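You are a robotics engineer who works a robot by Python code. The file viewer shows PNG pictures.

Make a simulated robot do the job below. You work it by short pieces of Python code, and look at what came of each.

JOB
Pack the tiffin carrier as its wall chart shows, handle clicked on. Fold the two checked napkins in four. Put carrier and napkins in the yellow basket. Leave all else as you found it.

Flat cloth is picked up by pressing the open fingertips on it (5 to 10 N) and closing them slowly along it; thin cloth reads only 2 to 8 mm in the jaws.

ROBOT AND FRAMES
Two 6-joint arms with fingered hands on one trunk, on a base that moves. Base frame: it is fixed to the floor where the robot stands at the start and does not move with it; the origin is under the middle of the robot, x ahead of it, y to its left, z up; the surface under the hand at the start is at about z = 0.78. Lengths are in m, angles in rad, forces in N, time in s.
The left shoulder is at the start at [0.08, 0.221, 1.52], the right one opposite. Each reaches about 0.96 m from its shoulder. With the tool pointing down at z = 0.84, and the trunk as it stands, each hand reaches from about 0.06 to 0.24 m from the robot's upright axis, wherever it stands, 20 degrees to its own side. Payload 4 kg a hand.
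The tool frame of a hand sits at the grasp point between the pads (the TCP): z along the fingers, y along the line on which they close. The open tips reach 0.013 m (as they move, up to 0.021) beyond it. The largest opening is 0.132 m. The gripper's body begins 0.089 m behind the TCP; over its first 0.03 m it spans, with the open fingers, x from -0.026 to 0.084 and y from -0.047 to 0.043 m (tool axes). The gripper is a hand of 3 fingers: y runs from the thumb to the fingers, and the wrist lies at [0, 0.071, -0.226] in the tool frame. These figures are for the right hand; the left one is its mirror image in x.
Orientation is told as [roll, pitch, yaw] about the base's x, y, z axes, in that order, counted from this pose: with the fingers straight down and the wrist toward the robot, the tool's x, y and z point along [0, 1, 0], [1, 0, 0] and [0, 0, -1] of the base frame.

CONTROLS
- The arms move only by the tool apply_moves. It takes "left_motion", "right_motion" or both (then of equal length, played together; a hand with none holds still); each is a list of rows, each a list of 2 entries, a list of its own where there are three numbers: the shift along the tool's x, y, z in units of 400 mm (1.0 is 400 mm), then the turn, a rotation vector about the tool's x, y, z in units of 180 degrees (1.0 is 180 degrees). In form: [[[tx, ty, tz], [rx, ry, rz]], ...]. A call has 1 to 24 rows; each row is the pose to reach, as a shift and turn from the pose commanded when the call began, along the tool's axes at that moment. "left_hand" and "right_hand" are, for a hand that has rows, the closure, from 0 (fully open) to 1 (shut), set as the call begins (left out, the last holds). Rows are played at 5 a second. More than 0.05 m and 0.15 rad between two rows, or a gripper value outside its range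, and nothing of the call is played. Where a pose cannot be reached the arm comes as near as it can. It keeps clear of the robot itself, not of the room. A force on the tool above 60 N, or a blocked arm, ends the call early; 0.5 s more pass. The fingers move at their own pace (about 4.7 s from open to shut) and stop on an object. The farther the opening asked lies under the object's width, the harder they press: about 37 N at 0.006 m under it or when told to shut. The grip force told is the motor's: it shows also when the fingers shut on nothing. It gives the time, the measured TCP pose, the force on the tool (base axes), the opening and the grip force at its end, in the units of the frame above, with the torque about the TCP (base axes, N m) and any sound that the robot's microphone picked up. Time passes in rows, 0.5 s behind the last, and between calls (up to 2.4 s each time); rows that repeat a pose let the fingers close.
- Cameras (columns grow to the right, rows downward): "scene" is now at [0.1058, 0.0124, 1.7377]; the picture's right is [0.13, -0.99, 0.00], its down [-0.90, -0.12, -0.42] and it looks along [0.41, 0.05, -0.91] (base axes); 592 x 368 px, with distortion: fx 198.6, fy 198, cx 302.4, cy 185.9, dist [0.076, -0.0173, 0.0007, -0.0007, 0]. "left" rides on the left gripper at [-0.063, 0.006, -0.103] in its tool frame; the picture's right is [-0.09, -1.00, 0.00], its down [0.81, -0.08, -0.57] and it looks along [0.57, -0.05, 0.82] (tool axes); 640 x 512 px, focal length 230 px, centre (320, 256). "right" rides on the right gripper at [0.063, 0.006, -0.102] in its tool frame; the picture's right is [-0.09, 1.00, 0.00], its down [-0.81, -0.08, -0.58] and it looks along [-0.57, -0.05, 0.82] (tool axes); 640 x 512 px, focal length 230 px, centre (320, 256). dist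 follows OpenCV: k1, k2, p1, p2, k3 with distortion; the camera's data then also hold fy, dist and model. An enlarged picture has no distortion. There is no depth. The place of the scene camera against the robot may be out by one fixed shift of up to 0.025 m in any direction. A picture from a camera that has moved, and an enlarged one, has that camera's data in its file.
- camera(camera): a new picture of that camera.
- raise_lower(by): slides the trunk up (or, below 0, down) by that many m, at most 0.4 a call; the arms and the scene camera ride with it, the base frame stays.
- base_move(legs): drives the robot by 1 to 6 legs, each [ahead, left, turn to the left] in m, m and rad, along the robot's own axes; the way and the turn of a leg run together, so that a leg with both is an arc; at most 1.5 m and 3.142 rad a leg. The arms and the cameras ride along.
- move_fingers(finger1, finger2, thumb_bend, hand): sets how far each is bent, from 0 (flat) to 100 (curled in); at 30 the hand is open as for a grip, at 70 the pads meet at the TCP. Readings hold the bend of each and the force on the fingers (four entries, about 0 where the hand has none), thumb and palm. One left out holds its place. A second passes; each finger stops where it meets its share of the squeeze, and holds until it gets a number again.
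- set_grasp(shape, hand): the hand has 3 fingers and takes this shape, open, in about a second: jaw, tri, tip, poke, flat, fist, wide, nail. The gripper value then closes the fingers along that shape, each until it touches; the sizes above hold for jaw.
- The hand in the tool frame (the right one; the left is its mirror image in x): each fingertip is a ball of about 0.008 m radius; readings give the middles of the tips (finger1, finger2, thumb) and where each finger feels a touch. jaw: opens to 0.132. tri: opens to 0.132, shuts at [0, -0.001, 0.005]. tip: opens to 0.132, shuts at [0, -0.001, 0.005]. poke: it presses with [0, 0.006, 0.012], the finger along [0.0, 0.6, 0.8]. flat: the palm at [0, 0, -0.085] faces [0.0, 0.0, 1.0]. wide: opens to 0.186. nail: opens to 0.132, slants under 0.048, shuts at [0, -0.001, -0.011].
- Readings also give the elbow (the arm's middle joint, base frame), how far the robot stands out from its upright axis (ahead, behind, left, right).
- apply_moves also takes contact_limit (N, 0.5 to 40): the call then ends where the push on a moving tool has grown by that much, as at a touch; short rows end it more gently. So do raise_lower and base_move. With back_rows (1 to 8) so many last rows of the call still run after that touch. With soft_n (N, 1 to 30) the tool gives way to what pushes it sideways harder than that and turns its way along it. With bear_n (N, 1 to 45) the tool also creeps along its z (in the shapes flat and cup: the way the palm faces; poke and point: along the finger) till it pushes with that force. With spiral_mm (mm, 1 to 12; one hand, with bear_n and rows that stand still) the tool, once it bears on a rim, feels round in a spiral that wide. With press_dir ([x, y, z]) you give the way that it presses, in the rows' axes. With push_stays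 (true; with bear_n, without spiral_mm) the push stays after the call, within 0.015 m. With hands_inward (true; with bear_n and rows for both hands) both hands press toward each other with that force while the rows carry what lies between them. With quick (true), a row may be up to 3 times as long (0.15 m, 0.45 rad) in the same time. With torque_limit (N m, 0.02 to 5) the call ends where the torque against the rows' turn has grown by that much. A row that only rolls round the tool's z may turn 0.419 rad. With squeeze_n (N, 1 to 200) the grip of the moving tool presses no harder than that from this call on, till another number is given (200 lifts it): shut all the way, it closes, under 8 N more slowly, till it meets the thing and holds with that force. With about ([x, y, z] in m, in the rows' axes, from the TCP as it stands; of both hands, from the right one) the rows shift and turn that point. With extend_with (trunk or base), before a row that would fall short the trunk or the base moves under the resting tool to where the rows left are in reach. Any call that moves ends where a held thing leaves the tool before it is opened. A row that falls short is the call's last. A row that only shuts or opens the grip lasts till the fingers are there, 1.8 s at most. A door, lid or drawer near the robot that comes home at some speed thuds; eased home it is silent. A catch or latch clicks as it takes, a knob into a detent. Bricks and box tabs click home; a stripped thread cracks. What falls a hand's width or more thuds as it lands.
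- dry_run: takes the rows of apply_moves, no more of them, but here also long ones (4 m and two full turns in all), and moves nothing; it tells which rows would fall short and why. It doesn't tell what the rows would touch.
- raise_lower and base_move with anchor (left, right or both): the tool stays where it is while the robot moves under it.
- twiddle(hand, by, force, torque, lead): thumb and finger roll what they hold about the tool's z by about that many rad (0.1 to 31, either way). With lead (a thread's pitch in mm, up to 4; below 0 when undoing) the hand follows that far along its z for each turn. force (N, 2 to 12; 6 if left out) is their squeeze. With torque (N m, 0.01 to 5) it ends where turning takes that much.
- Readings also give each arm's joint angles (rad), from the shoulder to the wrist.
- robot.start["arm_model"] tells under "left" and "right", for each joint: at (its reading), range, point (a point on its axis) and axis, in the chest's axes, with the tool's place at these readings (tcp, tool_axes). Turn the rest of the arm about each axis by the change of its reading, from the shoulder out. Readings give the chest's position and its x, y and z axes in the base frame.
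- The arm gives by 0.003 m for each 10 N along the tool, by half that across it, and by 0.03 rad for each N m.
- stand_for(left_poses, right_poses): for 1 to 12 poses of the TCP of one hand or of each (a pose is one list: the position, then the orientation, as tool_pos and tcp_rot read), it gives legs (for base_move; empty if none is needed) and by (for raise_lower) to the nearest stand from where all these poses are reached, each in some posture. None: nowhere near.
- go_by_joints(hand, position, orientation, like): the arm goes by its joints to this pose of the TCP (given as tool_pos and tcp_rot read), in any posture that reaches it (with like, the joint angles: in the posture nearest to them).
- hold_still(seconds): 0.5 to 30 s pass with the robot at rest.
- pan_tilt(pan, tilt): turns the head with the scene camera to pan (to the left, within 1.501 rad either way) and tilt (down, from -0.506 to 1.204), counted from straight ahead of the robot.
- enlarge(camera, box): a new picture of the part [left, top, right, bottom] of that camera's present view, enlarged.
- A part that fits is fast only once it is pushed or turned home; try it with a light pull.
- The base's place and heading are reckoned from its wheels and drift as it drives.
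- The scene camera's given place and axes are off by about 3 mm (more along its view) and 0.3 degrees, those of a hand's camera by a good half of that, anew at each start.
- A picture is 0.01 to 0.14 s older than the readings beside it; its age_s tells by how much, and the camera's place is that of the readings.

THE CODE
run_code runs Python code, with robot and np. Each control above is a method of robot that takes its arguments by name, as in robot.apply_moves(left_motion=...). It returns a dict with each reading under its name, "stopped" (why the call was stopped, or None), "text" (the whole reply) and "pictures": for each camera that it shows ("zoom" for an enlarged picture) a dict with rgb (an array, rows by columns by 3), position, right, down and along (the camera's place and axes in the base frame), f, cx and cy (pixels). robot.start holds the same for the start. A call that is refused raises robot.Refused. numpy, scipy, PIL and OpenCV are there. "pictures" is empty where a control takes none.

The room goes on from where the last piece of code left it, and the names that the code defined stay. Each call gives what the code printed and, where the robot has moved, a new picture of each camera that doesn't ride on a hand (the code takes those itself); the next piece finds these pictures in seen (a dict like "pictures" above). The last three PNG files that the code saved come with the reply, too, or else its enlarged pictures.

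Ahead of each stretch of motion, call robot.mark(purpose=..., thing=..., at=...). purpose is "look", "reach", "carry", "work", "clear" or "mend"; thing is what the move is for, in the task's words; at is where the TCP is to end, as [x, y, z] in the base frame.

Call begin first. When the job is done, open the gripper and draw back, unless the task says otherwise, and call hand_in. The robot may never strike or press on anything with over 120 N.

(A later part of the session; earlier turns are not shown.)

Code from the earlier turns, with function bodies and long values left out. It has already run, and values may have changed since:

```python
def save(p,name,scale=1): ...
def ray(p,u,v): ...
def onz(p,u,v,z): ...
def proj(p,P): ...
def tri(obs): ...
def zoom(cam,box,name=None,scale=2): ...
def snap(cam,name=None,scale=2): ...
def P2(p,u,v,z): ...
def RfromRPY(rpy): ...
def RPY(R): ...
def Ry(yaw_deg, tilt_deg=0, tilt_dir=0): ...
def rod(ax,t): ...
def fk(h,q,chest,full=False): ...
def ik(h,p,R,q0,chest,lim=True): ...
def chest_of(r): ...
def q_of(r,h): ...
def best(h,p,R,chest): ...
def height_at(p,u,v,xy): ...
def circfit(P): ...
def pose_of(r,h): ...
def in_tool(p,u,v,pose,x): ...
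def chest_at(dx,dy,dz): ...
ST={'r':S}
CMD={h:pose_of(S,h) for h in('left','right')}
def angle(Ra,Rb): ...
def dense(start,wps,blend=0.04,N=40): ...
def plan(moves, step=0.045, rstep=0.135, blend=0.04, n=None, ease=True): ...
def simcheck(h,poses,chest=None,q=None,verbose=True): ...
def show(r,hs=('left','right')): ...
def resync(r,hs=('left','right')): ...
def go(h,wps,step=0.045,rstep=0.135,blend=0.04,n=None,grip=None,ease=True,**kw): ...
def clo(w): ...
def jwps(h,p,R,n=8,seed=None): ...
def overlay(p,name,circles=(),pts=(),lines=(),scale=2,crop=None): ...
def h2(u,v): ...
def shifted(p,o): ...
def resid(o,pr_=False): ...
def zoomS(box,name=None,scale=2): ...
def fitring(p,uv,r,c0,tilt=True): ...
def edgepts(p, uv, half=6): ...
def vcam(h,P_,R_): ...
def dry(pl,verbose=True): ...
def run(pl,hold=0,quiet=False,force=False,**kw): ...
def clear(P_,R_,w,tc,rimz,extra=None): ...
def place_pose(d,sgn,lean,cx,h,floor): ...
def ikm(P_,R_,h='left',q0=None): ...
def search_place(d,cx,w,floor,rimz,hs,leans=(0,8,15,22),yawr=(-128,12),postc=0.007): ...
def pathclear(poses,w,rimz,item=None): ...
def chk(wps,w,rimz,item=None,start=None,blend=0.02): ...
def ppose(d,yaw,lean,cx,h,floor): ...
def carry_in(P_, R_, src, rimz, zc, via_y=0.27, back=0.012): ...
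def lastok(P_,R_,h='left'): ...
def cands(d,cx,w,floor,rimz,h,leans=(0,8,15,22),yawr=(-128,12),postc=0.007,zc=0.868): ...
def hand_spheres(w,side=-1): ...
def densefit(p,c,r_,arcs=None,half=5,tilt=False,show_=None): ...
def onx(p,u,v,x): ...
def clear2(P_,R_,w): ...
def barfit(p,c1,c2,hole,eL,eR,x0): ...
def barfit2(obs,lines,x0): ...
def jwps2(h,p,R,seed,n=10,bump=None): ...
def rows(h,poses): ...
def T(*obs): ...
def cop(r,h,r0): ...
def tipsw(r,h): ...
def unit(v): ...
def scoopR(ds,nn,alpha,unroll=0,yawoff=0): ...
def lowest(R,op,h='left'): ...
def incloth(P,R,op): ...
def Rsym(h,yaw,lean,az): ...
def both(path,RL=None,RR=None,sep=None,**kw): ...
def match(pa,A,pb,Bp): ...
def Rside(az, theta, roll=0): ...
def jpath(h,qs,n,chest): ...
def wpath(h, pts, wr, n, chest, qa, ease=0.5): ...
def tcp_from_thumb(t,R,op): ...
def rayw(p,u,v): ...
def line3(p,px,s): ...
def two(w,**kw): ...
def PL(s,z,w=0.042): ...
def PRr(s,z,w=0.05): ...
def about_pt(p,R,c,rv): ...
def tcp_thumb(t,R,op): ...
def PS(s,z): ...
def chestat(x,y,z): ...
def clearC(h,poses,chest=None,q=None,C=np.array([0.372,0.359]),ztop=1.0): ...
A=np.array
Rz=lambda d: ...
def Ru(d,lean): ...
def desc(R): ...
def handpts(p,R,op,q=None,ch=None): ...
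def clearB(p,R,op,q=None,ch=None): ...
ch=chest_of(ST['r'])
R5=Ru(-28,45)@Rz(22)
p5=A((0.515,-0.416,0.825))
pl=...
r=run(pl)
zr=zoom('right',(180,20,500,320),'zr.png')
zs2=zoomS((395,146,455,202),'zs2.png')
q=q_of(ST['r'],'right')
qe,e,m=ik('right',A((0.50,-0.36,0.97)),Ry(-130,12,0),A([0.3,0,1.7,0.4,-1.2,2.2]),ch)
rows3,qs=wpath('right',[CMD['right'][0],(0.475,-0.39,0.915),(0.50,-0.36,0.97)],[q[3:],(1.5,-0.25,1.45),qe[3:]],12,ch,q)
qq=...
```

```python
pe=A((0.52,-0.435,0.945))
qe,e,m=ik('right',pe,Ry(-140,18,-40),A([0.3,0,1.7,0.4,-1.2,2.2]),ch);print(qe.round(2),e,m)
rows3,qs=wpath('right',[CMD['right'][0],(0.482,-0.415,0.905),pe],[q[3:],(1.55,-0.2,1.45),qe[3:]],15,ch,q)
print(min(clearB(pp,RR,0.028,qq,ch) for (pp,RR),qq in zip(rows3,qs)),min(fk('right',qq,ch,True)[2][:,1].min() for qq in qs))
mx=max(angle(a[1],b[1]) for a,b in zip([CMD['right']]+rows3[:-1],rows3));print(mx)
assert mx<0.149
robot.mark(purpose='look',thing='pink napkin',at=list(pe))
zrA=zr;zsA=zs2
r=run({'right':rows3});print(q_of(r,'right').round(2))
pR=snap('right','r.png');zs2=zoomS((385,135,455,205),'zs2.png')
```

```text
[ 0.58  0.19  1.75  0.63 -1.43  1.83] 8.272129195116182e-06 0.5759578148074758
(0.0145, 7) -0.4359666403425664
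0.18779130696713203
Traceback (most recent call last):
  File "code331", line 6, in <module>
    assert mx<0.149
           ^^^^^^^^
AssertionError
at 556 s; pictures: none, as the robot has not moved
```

```python
rows3,qs=wpath('right',[CMD['right'][0],(0.482,-0.415,0.905),pe],[q[3:],(1.55,-0.35,1.35),qe[3:]],15,ch,q,ease=0.3)
mx=max(angle(a[1],b[1]) for a,b in zip([CMD['right']]+rows3[:-1],rows3));cb=min(clearB(pp,RR,0.028,qq,ch) for (pp,RR),qq in zip(rows3,qs));print(mx,cb)
if mx>0.149:
    rows3,qs=wpath('right',[CMD['right'][0],(0.482,-0.415,0.905),pe],[q[3:],(1.55,-0.35,1.35),qe[3:]],int(15*mx/0.14)+1,ch,q,ease=0.3)
assert cb[0]>0.008
robot.mark(purpose='look',thing='pink napkin',at=list(pe))
zrA=zr;zsA=zs2
r=run({'right':rows3});print(q_of(r,'right').round(2))
pR=snap('right','r.png');zs2=zoomS((385,135,455,205),'zs2.png')
```

```text
0.15131632183698168 (0.0156, 7)
right pos [ 0.5184 -0.4347  0.9452] rot [  18.     3.1 -139.6] F [-0.2, -0.6, 0.0] T [0.07, 0.01, 0.07] open 0.0291 grip 0.0 ff [0.0, 0.0, 0.0, 0.1, 0.0, 0.0] err [-0.0016  0.0003  0.0002] 0.005
t 560.2 stopped None ["right joints allow a turn about the tool's z of: [1.047, -0.873]"] chest z 1.4295
[ 0.58  0.18  1.77  0.64 -1.44  1.82]
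at 560 s; pictures: scene, r.png, zs2.png
```

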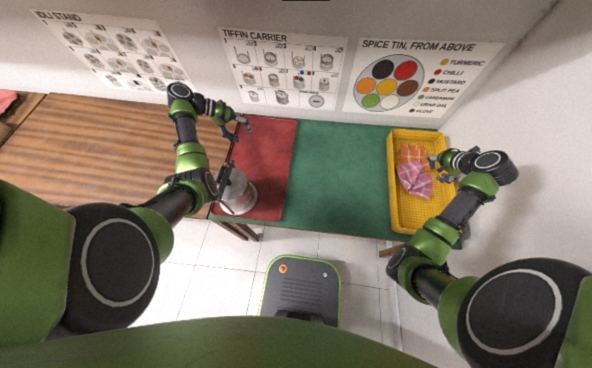

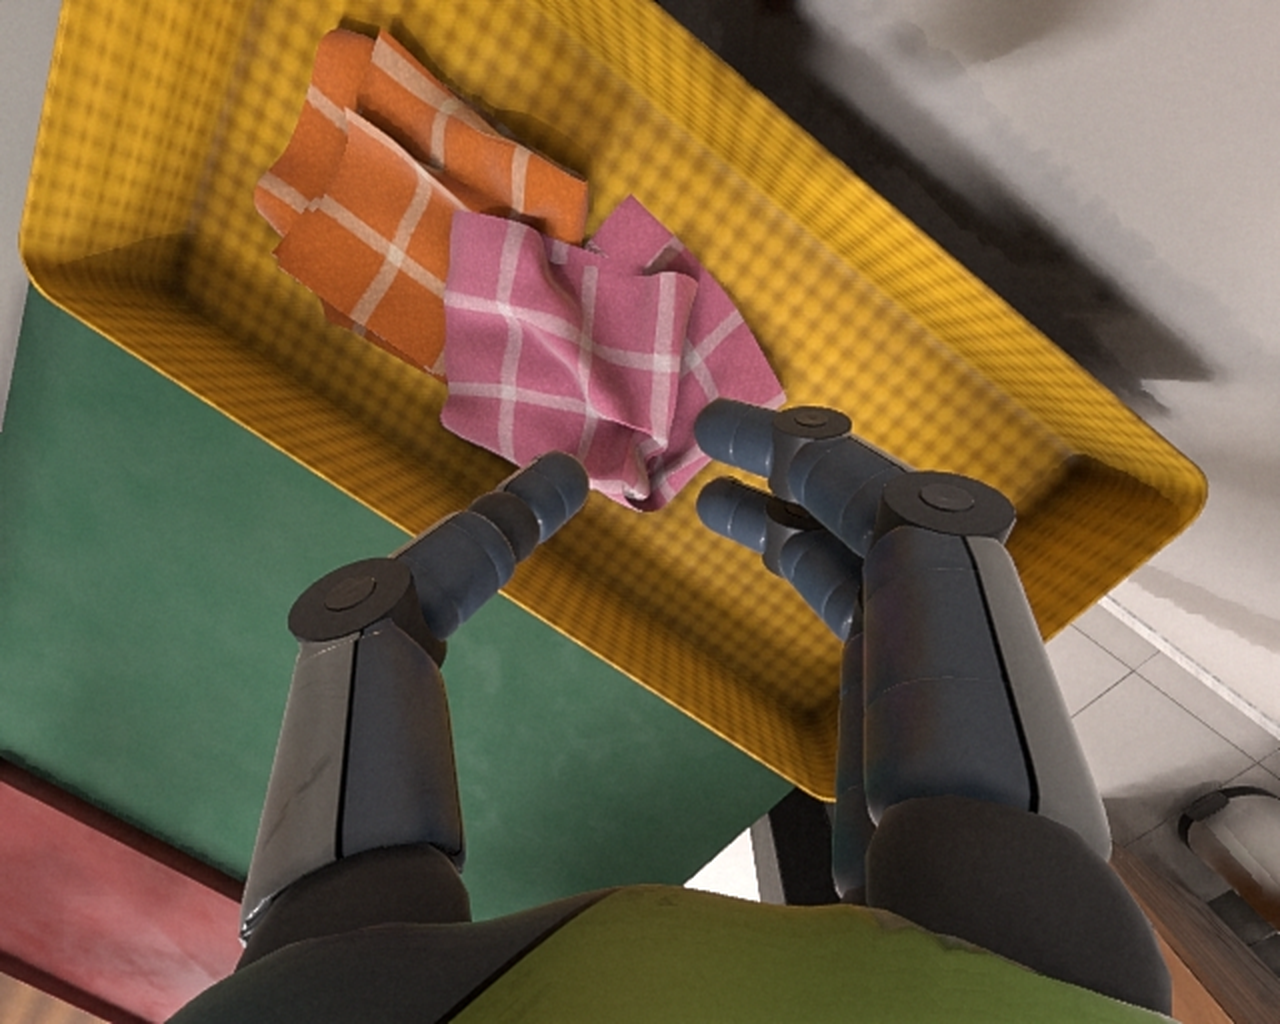

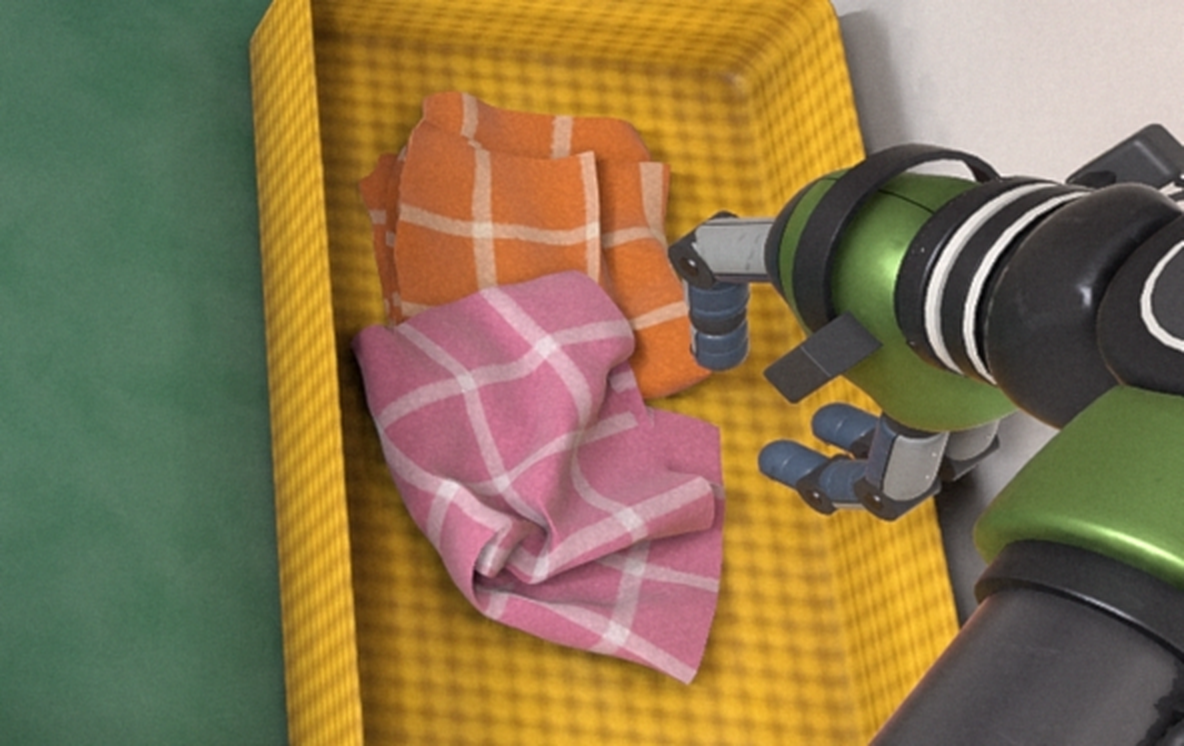

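```python
zr=zoom('right',(205,85,410,270),'zr.png');zs=zoomS((392,156,442,202),'zs.png')
```

```text
at 560 s; pictures: zr.png, zs.png
```

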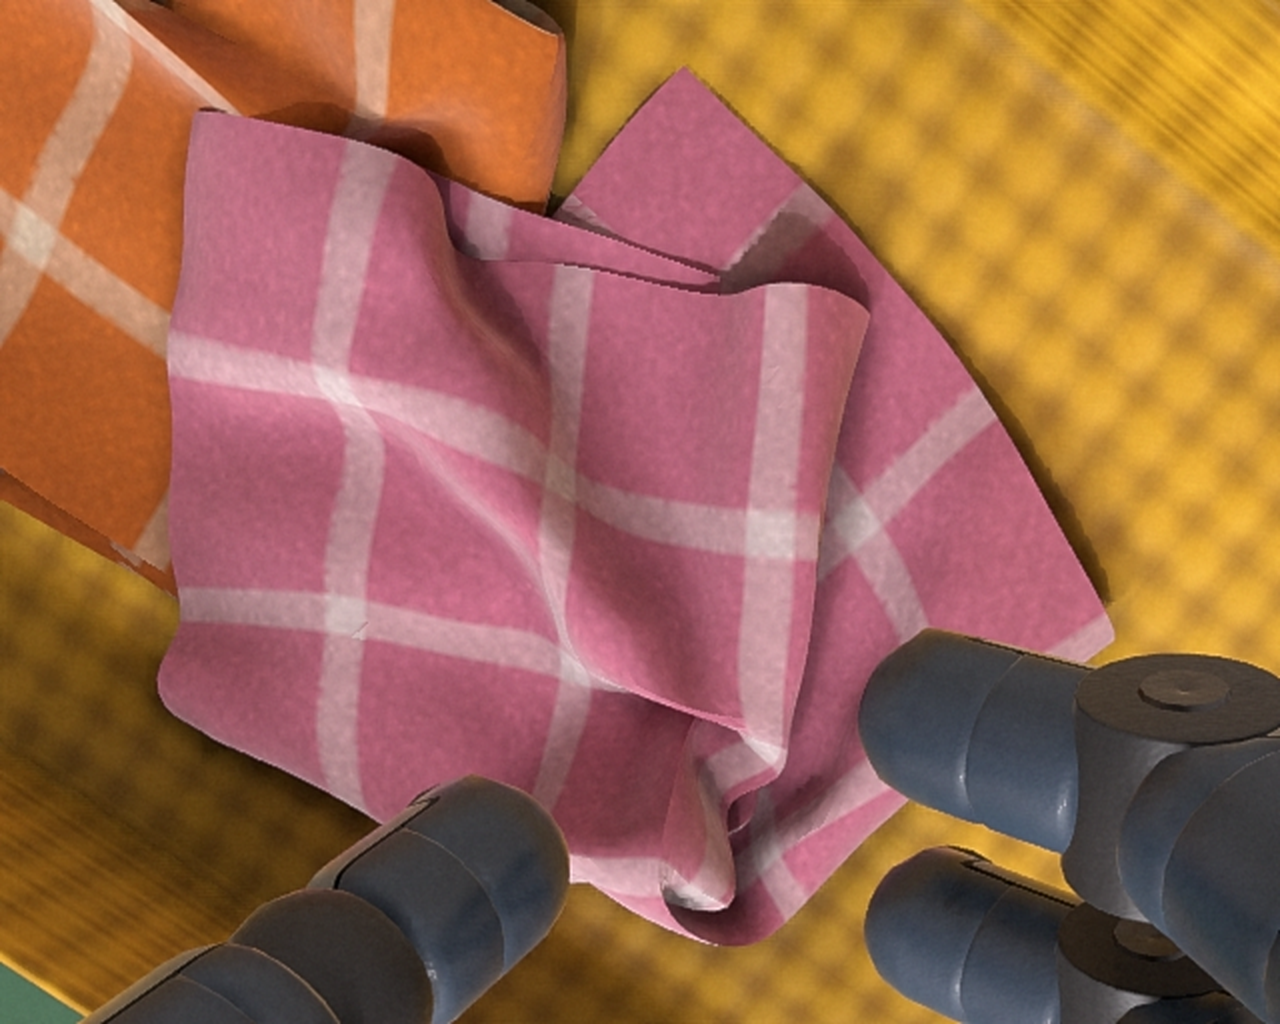

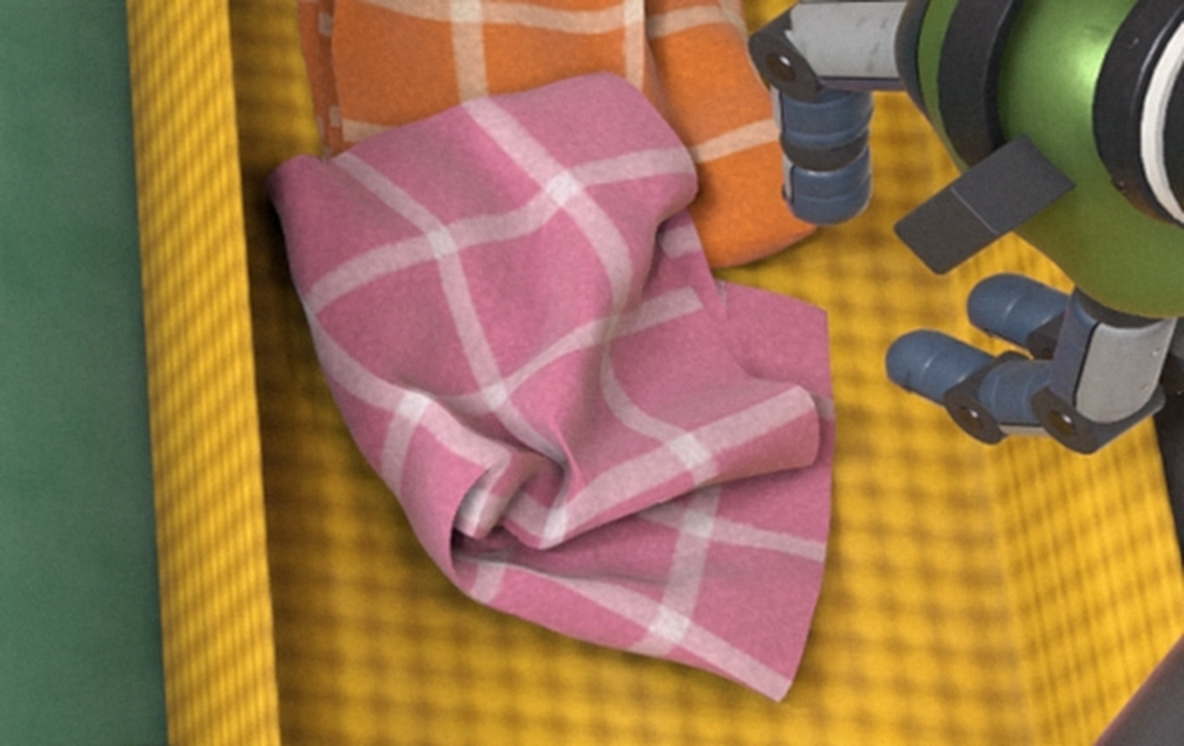

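```python
G={}
for nm,a,b in [('top open corner',(610,73),(200,112)),('tube stripe end',(803,392),(785,287)),('tube near side end',(815,462),(868,318)),('tube cross',(690,452),(770,532)),('tube far foot',(745,378),(725,292)),('tube inner end',(553,525),(765,750)),
  ('bot crease corner',(781,700),(1113,637)),('bot open corner',(827,311),(686,67)),('spine far end',(272,183),(162,695)),('centre loop',(468,520),(690,895)),('X1',(563,187),(338,387)),('X2',(440,242),(345,615)),('X3',(497,395),(573,668)),('X4',(610,330),(562,480)),('bot X',(695,522),(850,525)),('edge stripe',(697,297),(575,267)),('ridge',(690,160),(372,148))]:
    X,res=T((zs,*a),(zr,*b));G[nm]=X;print(nm,X,res)
```

```text
top open corner [ 0.6701 -0.4592  0.7929] [0.0005, 0.0005]
tube stripe end [ 0.5598 -0.4959  0.8053] [0.0011, 0.0011]
tube near side end [ 0.5444 -0.5025  0.7946] [0.0001, 0.0001]
tube cross [ 0.5364 -0.4607  0.8062] [0.0002, 0.0002]
tube far foot [ 0.5714 -0.4903  0.789 ] [0.0016, 0.0016]
tube inner end [ 0.5125 -0.4251  0.7978] [0.0006, 0.0006]
bot crease corner [ 0.469  -0.4841  0.7941] [0.0003, 0.0003]
bot open corner [ 0.5992 -0.5179  0.7864] [0.0007, 0.0007]
spine far end [ 0.6234 -0.357   0.7892] [0.0022, 0.0022]
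centre loop [ 0.5066 -0.3946  0.8092] [0.0012, 0.0012]
X1 [ 0.6194 -0.4343  0.8055] [0.0006, 0.0006]
X2 [ 0.5974 -0.3981  0.8034] [0.0005, 0.0005]
X3 [ 0.5545 -0.415   0.794 ] [0.0003, 0.0003]
X4 [ 0.5754 -0.445   0.8019] [0.0004, 0.0004]
bot X [ 0.5246 -0.4709  0.787 ] [0.0003, 0.0003]
edge stripe [ 0.5968 -0.478   0.7904] [0.0004, 0.0004]
ridge [ 0.6342 -0.4724  0.805 ] [0.0003, 0.0003]
at 560 s; pictures: none, as the robot has not moved
```

```python
Rg=Ry(-149,14,-59);pg=A((0.5475,-0.483,0.803));op=0.038
print([ (pg+Rg@A(x)).round(4) for x in [(0.012,0.0275,0.005),(-0.012,0.0275,0.005),(0,-0.0275,0.004)]])
pl=plan({'right':[(pg+[0,0,0.05],Rg),(pg+[0,0,0.012],Rg)]},step=0.03,blend=0.03)
q,e,m=simcheck('right',pl['right'])
for pp,RR in [(pg,Rg),(A((0.52,-0.485,0.85)),Ry(-165,16,-40)),(A((0.485,-0.475,0.81)),Ry(-182,30,-10))]:
    q,e,m=ik('right',pp,RR,q,ch);print('%.3f %.2f'%(e,m),q.round(2),clearB(pp,RR,0.038,q,ch),fk('right',q,ch,True)[2][4].round(3))
robot.mark(purpose='mend',thing='pink napkin (upper half)',at=list(pg))
r=run(pl,right_hand=clo(op),quiet=True)
r=go('right',[(pg+[0,0,-0.001],Rg)],step=0.004,ease=False,contact_limit=3)
print([t.round(4) for t in tipsw(r,'right')])
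zr=zoom('right',(180,100,460,340),'zr.png');zs=zoomS((392,156,452,206),'zs.png')
```

```text
[array([ 0.5305, -0.5082,  0.8011]), array([ 0.5186, -0.4882,  0.7952]), array([ 0.5716, -0.4697,  0.7991])]
right rows 6 err 0.0000 margin 0.61 jump 0.13 q [ 0.59  0.33  1.19  0.61 -1.08  1.75] worst [ 0.52 -0.44  0.93] [ 0.58  0.2   1.69  0.62 -1.39  1.83]
0.000 0.96 [ 0.59  0.34  1.15  0.62 -1.04  1.73] (-0.0003, 5) [ 0.459 -0.473  1.022]
0.000 1.01 [ 0.64  0.18  1.46  0.63 -0.99  1.98] (0.0338, 16) [ 0.405 -0.464  1.056]
0.000 1.10 [ 0.77  0.    1.43  1.18 -0.7   1.71] (-0.0043, 5) [ 0.312 -0.454  0.97 ]
right pos [ 0.5467 -0.4833  0.8021] rot [  14.     0.1 -148.9] F [-0.3, -0.3, 0.4] T [0.04, 0.02, 0.07] open 0.0387 grip 0.0 ff [0.0, 0.1, 0.1, 0.0, 0.0, 0.1] err [-0.0008 -0.0003  0.0001] 0.003
t 563.2 stopped None ["right joints allow a turn about the tool's z of: [0.873, -5.236]"] chest z 1.4295
[array([ 0.5297, -0.5082,  0.8002]), array([ 0.5185, -0.4885,  0.7946]), array([ 0.5715, -0.4698,  0.7978])]
at 563 s; pictures: scene, zr.png, zs.png
```

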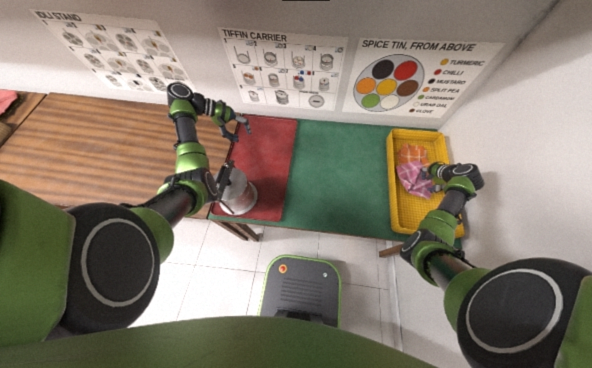

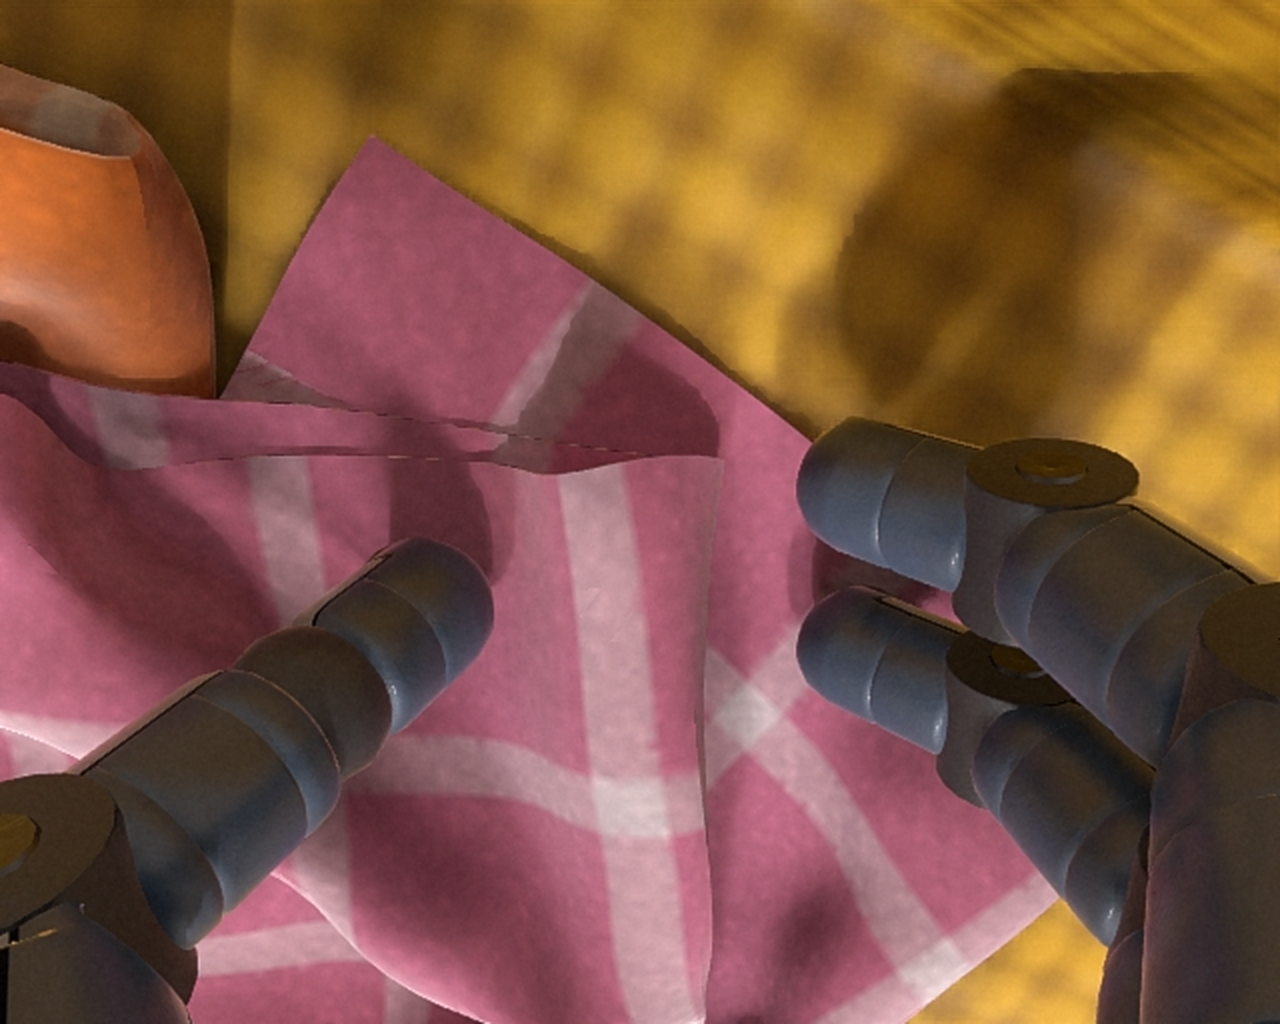

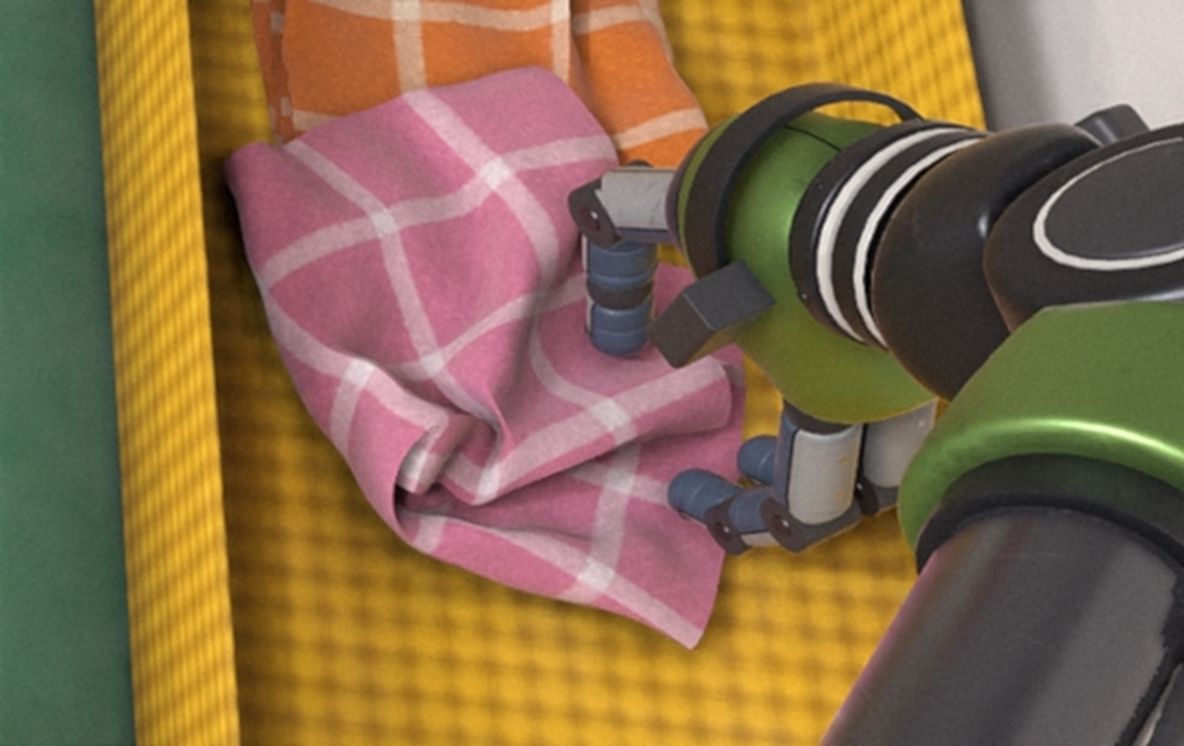

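```python
pg2=pg+A([-0.002,0.0035,-0.002])
r=run({'right':[(pg2,Rg)]*2},right_hand=1.0,squeeze_n=20)
zs=zoomS((392,156,452,206),'zs.png')
r=go('right',[(pg2+[-0.003,0,0.035],Ry(-152,14,-55))],step=0.012)
zr=zoom('right',(150,100,460,340),'zr.png');zs2=zoomS((392,156,452,206),'zs2.png')
```

```text
right pos [ 0.5451 -0.4797  0.8016] rot [  14.     0.1 -148.9] F [-0.8, -0.6, 1.0] T [0.06, -0.01, 0.07] open 0.0192 grip 0.1 ff [0.1, 0.1, 0.0, 0.1, 0.0, 0.0] err [-0.0004 -0.0002  0.0006] 0.003
t 564.1 stopped None ["right joints allow a turn about the tool's z of: [0.873, -5.236]"] chest z 1.4295
right pos [ 0.5413 -0.4794  0.8353] rot [  13.9    1.6 -151.9] F [-0.1, -0.3, -0.3] T [0.06, 0.01, 0.05] open 0.0 grip 20.0 ff [0.0, 0.0, 0.0, 0.0, 0.0, 0.1] err [-0.0012  0.0001 -0.0007] 0.002
t 567.3 stopped None ["right joints allow a turn about the tool's z of: [0.873, -5.236]"] chest z 1.4295
at 567 s; pictures: scene, zs.png, zr.png, zs2.png
```

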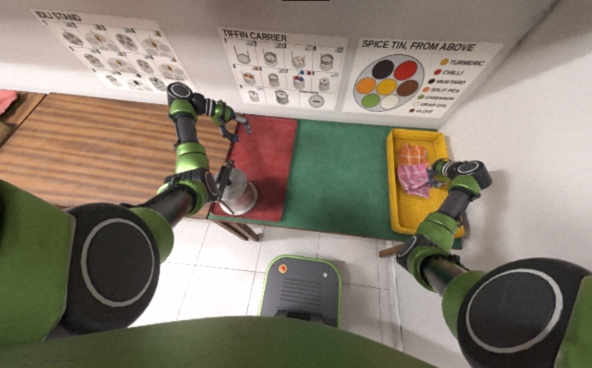

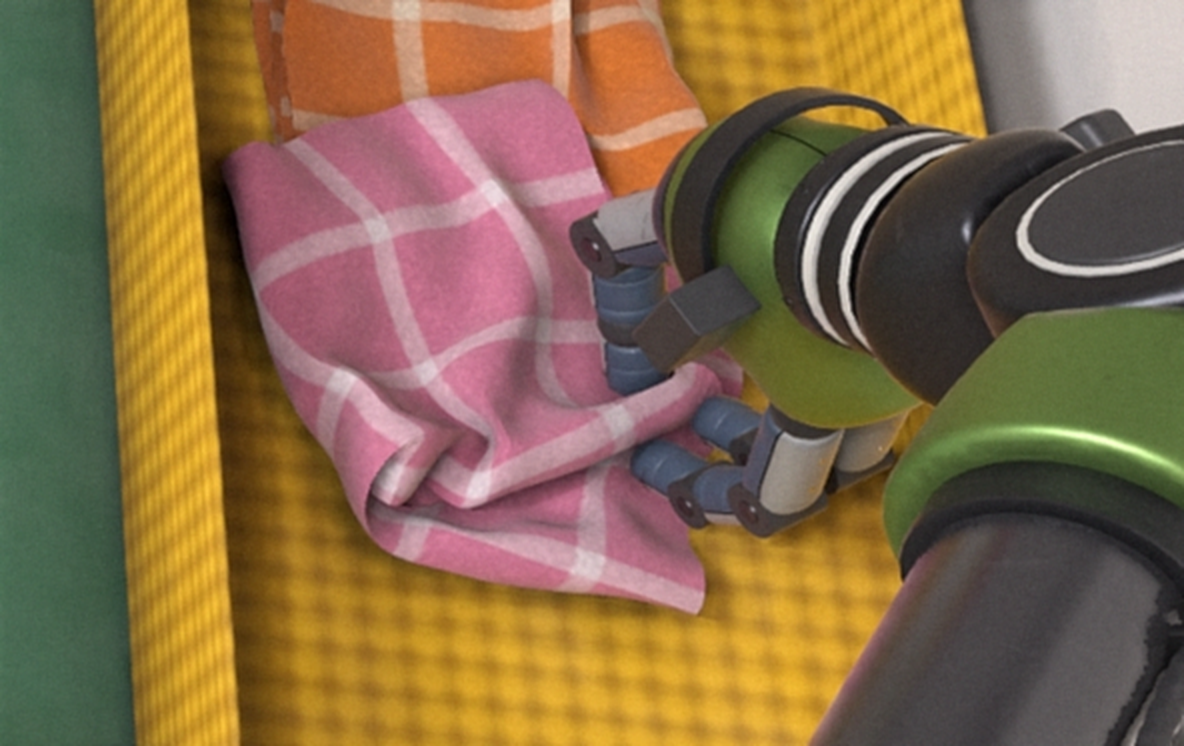

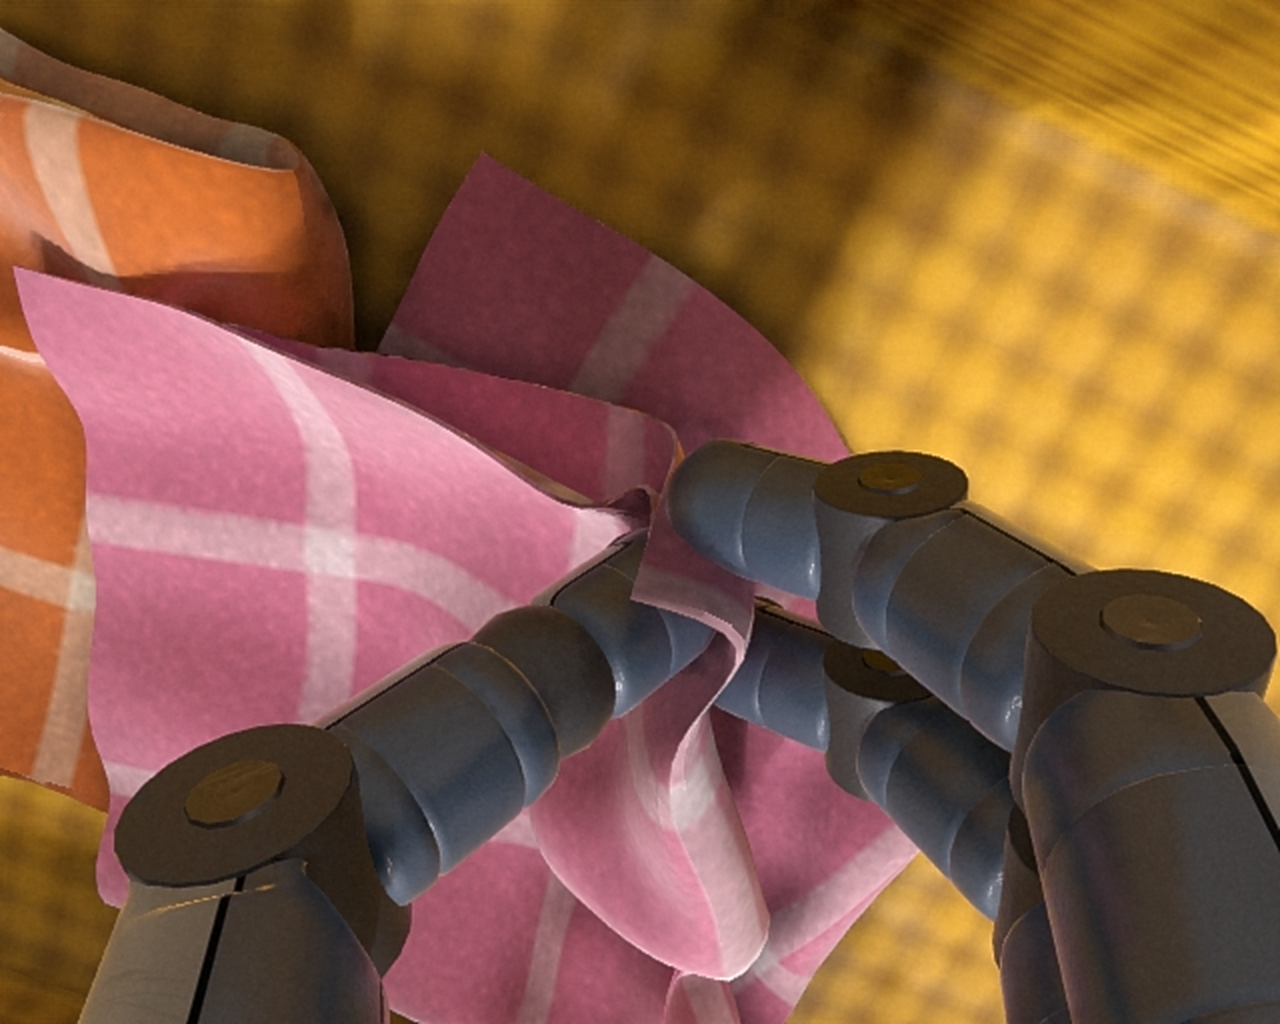

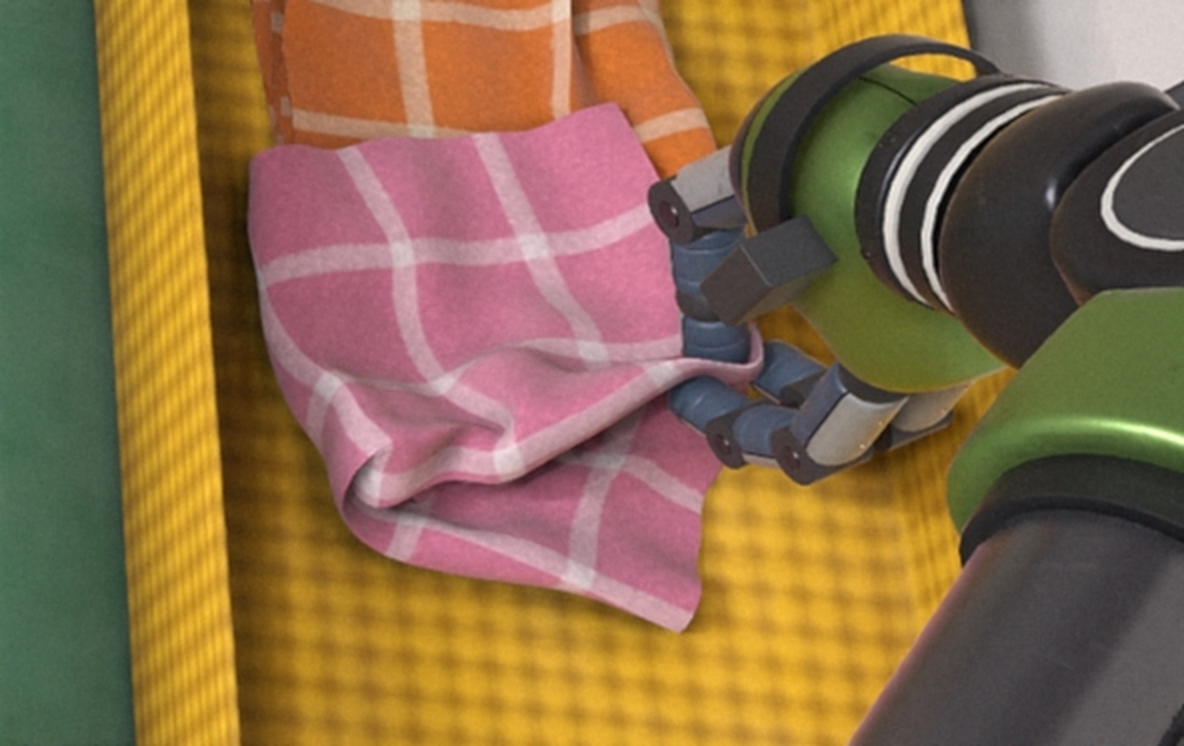

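```python
print('bot crease corner',P2(zs2,682,631,0.794).round(3))
pl=plan({'right':[((0.522,-0.487,0.842),Ry(-163,16,-45)),((0.500,-0.485,0.836),Ry(-175,20,-30))]},step=0.009,rstep=0.08,blend=0.015)
simcheck('right',pl['right'])
r=run(pl)
zr=zoom('right',(130,80,480,360),'zr.png');zs2=zoomS((392,156,452,206),'zs2.png')
```

```text
bot crease corner [ 0.473 -0.48   0.794]
right rows 7 err 0.0002 margin 0.93 jump 0.05 q [ 0.68  0.08  1.51  0.71 -0.82  2.02] worst [ 0.54 -0.48  0.84] [ 0.6   0.27  1.34  0.6  -1.08  1.86]
right pos [ 0.4991 -0.4853  0.8358] rot [  12.    16.3 -173.1] F [0.4, -0.6, 0.1] T [0.07, 0.11, 0.06] open 0.0 grip 20.4 ff [0.0, 0.1, 0.0, 0.0, 0.1, 0.0] err [-0.0009 -0.0003 -0.0002] 0.004
t 569.1 stopped None ["right joints allow a turn about the tool's z of: [0.524, -5.411]"] chest z 1.4295
at 569 s; pictures: scene, zr.png, zs2.png
```

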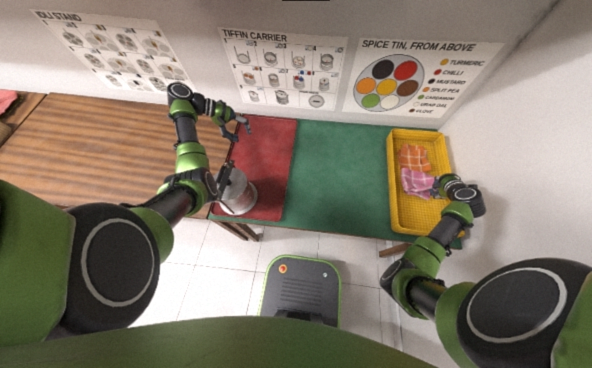

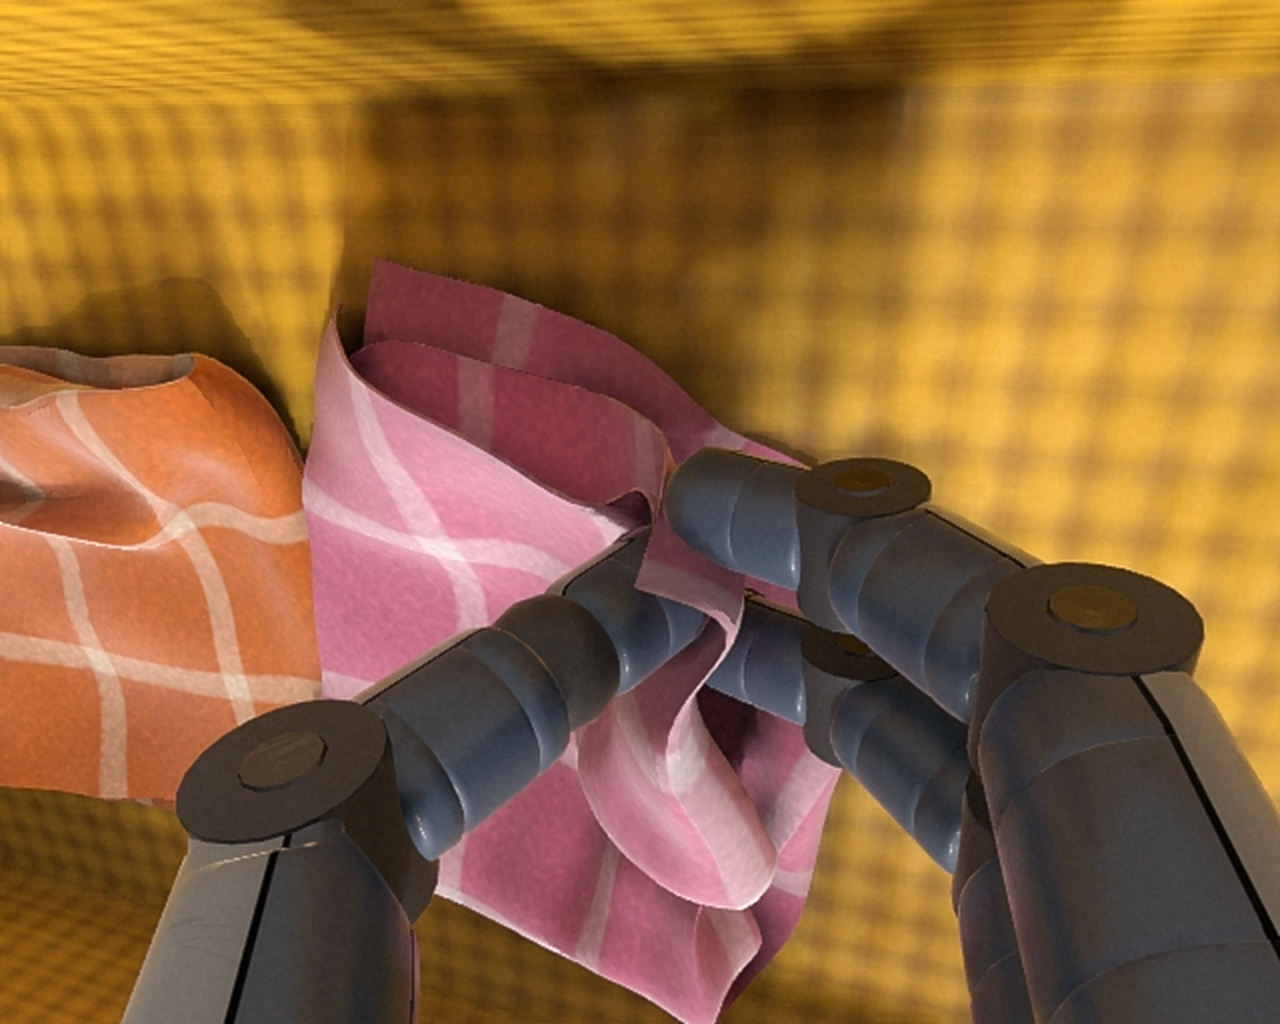

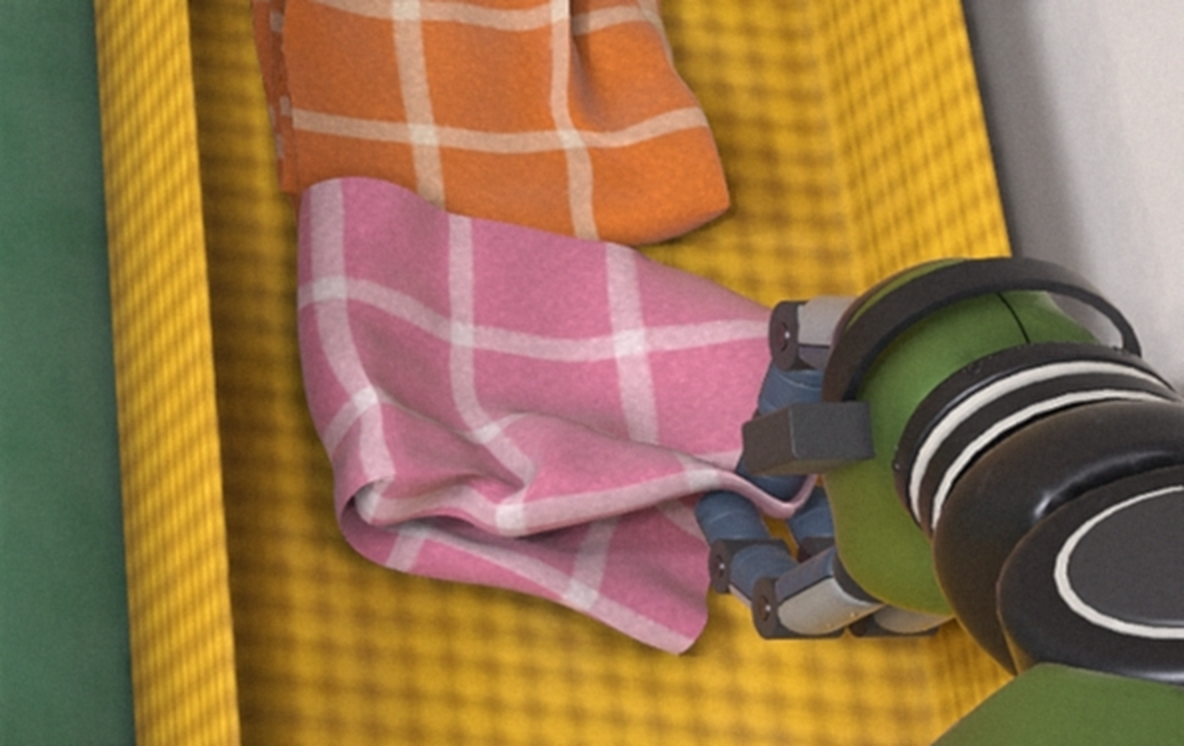

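```python
R6=Ry(-180,34,-8);p6=A((0.496,-0.480,0.816))
pl=plan({'right':[(p6,R6)]},step=0.008,rstep=0.09)
q,e,m=simcheck('right',pl['right']);print(clearB(p6,R6,0.026,q,ch))
r=run(pl,quiet=True)
r=run({'right':[(p6+[-0.002,0,0.001],R6)]*5},right_hand=clo(0.026))
zr=zoom('right',(130,80,480,360),'zr.png');zs2=zoomS((392,156,452,206),'zs2.png')
```

```text
right rows 5 err 0.0000 margin 1.04 jump 0.16 q [ 0.78  0.03  1.39  1.32 -0.73  1.57] worst [ 0.5  -0.48  0.83] [ 0.69  0.07  1.5   0.79 -0.8   1.96]
(0.0035, 5)
right pos [ 0.4933 -0.4797  0.817 ] rot [   5.3   33.7 -178.4] F [0.5, -1.6, -0.1] T [0.14, 0.11, 0.18] open 0.027 grip 0.1 ff [0.0, 0.0, 0.0, 0.0, 0.0, 0.0] err [-0.0007  0.0003  0.    ] 0.001
t 572.1 stopped None ["right joints allow a turn about the tool's z of: [0.524, -5.236]"] chest z 1.4295
at 572 s; pictures: scene, zr.png, zs2.png
```

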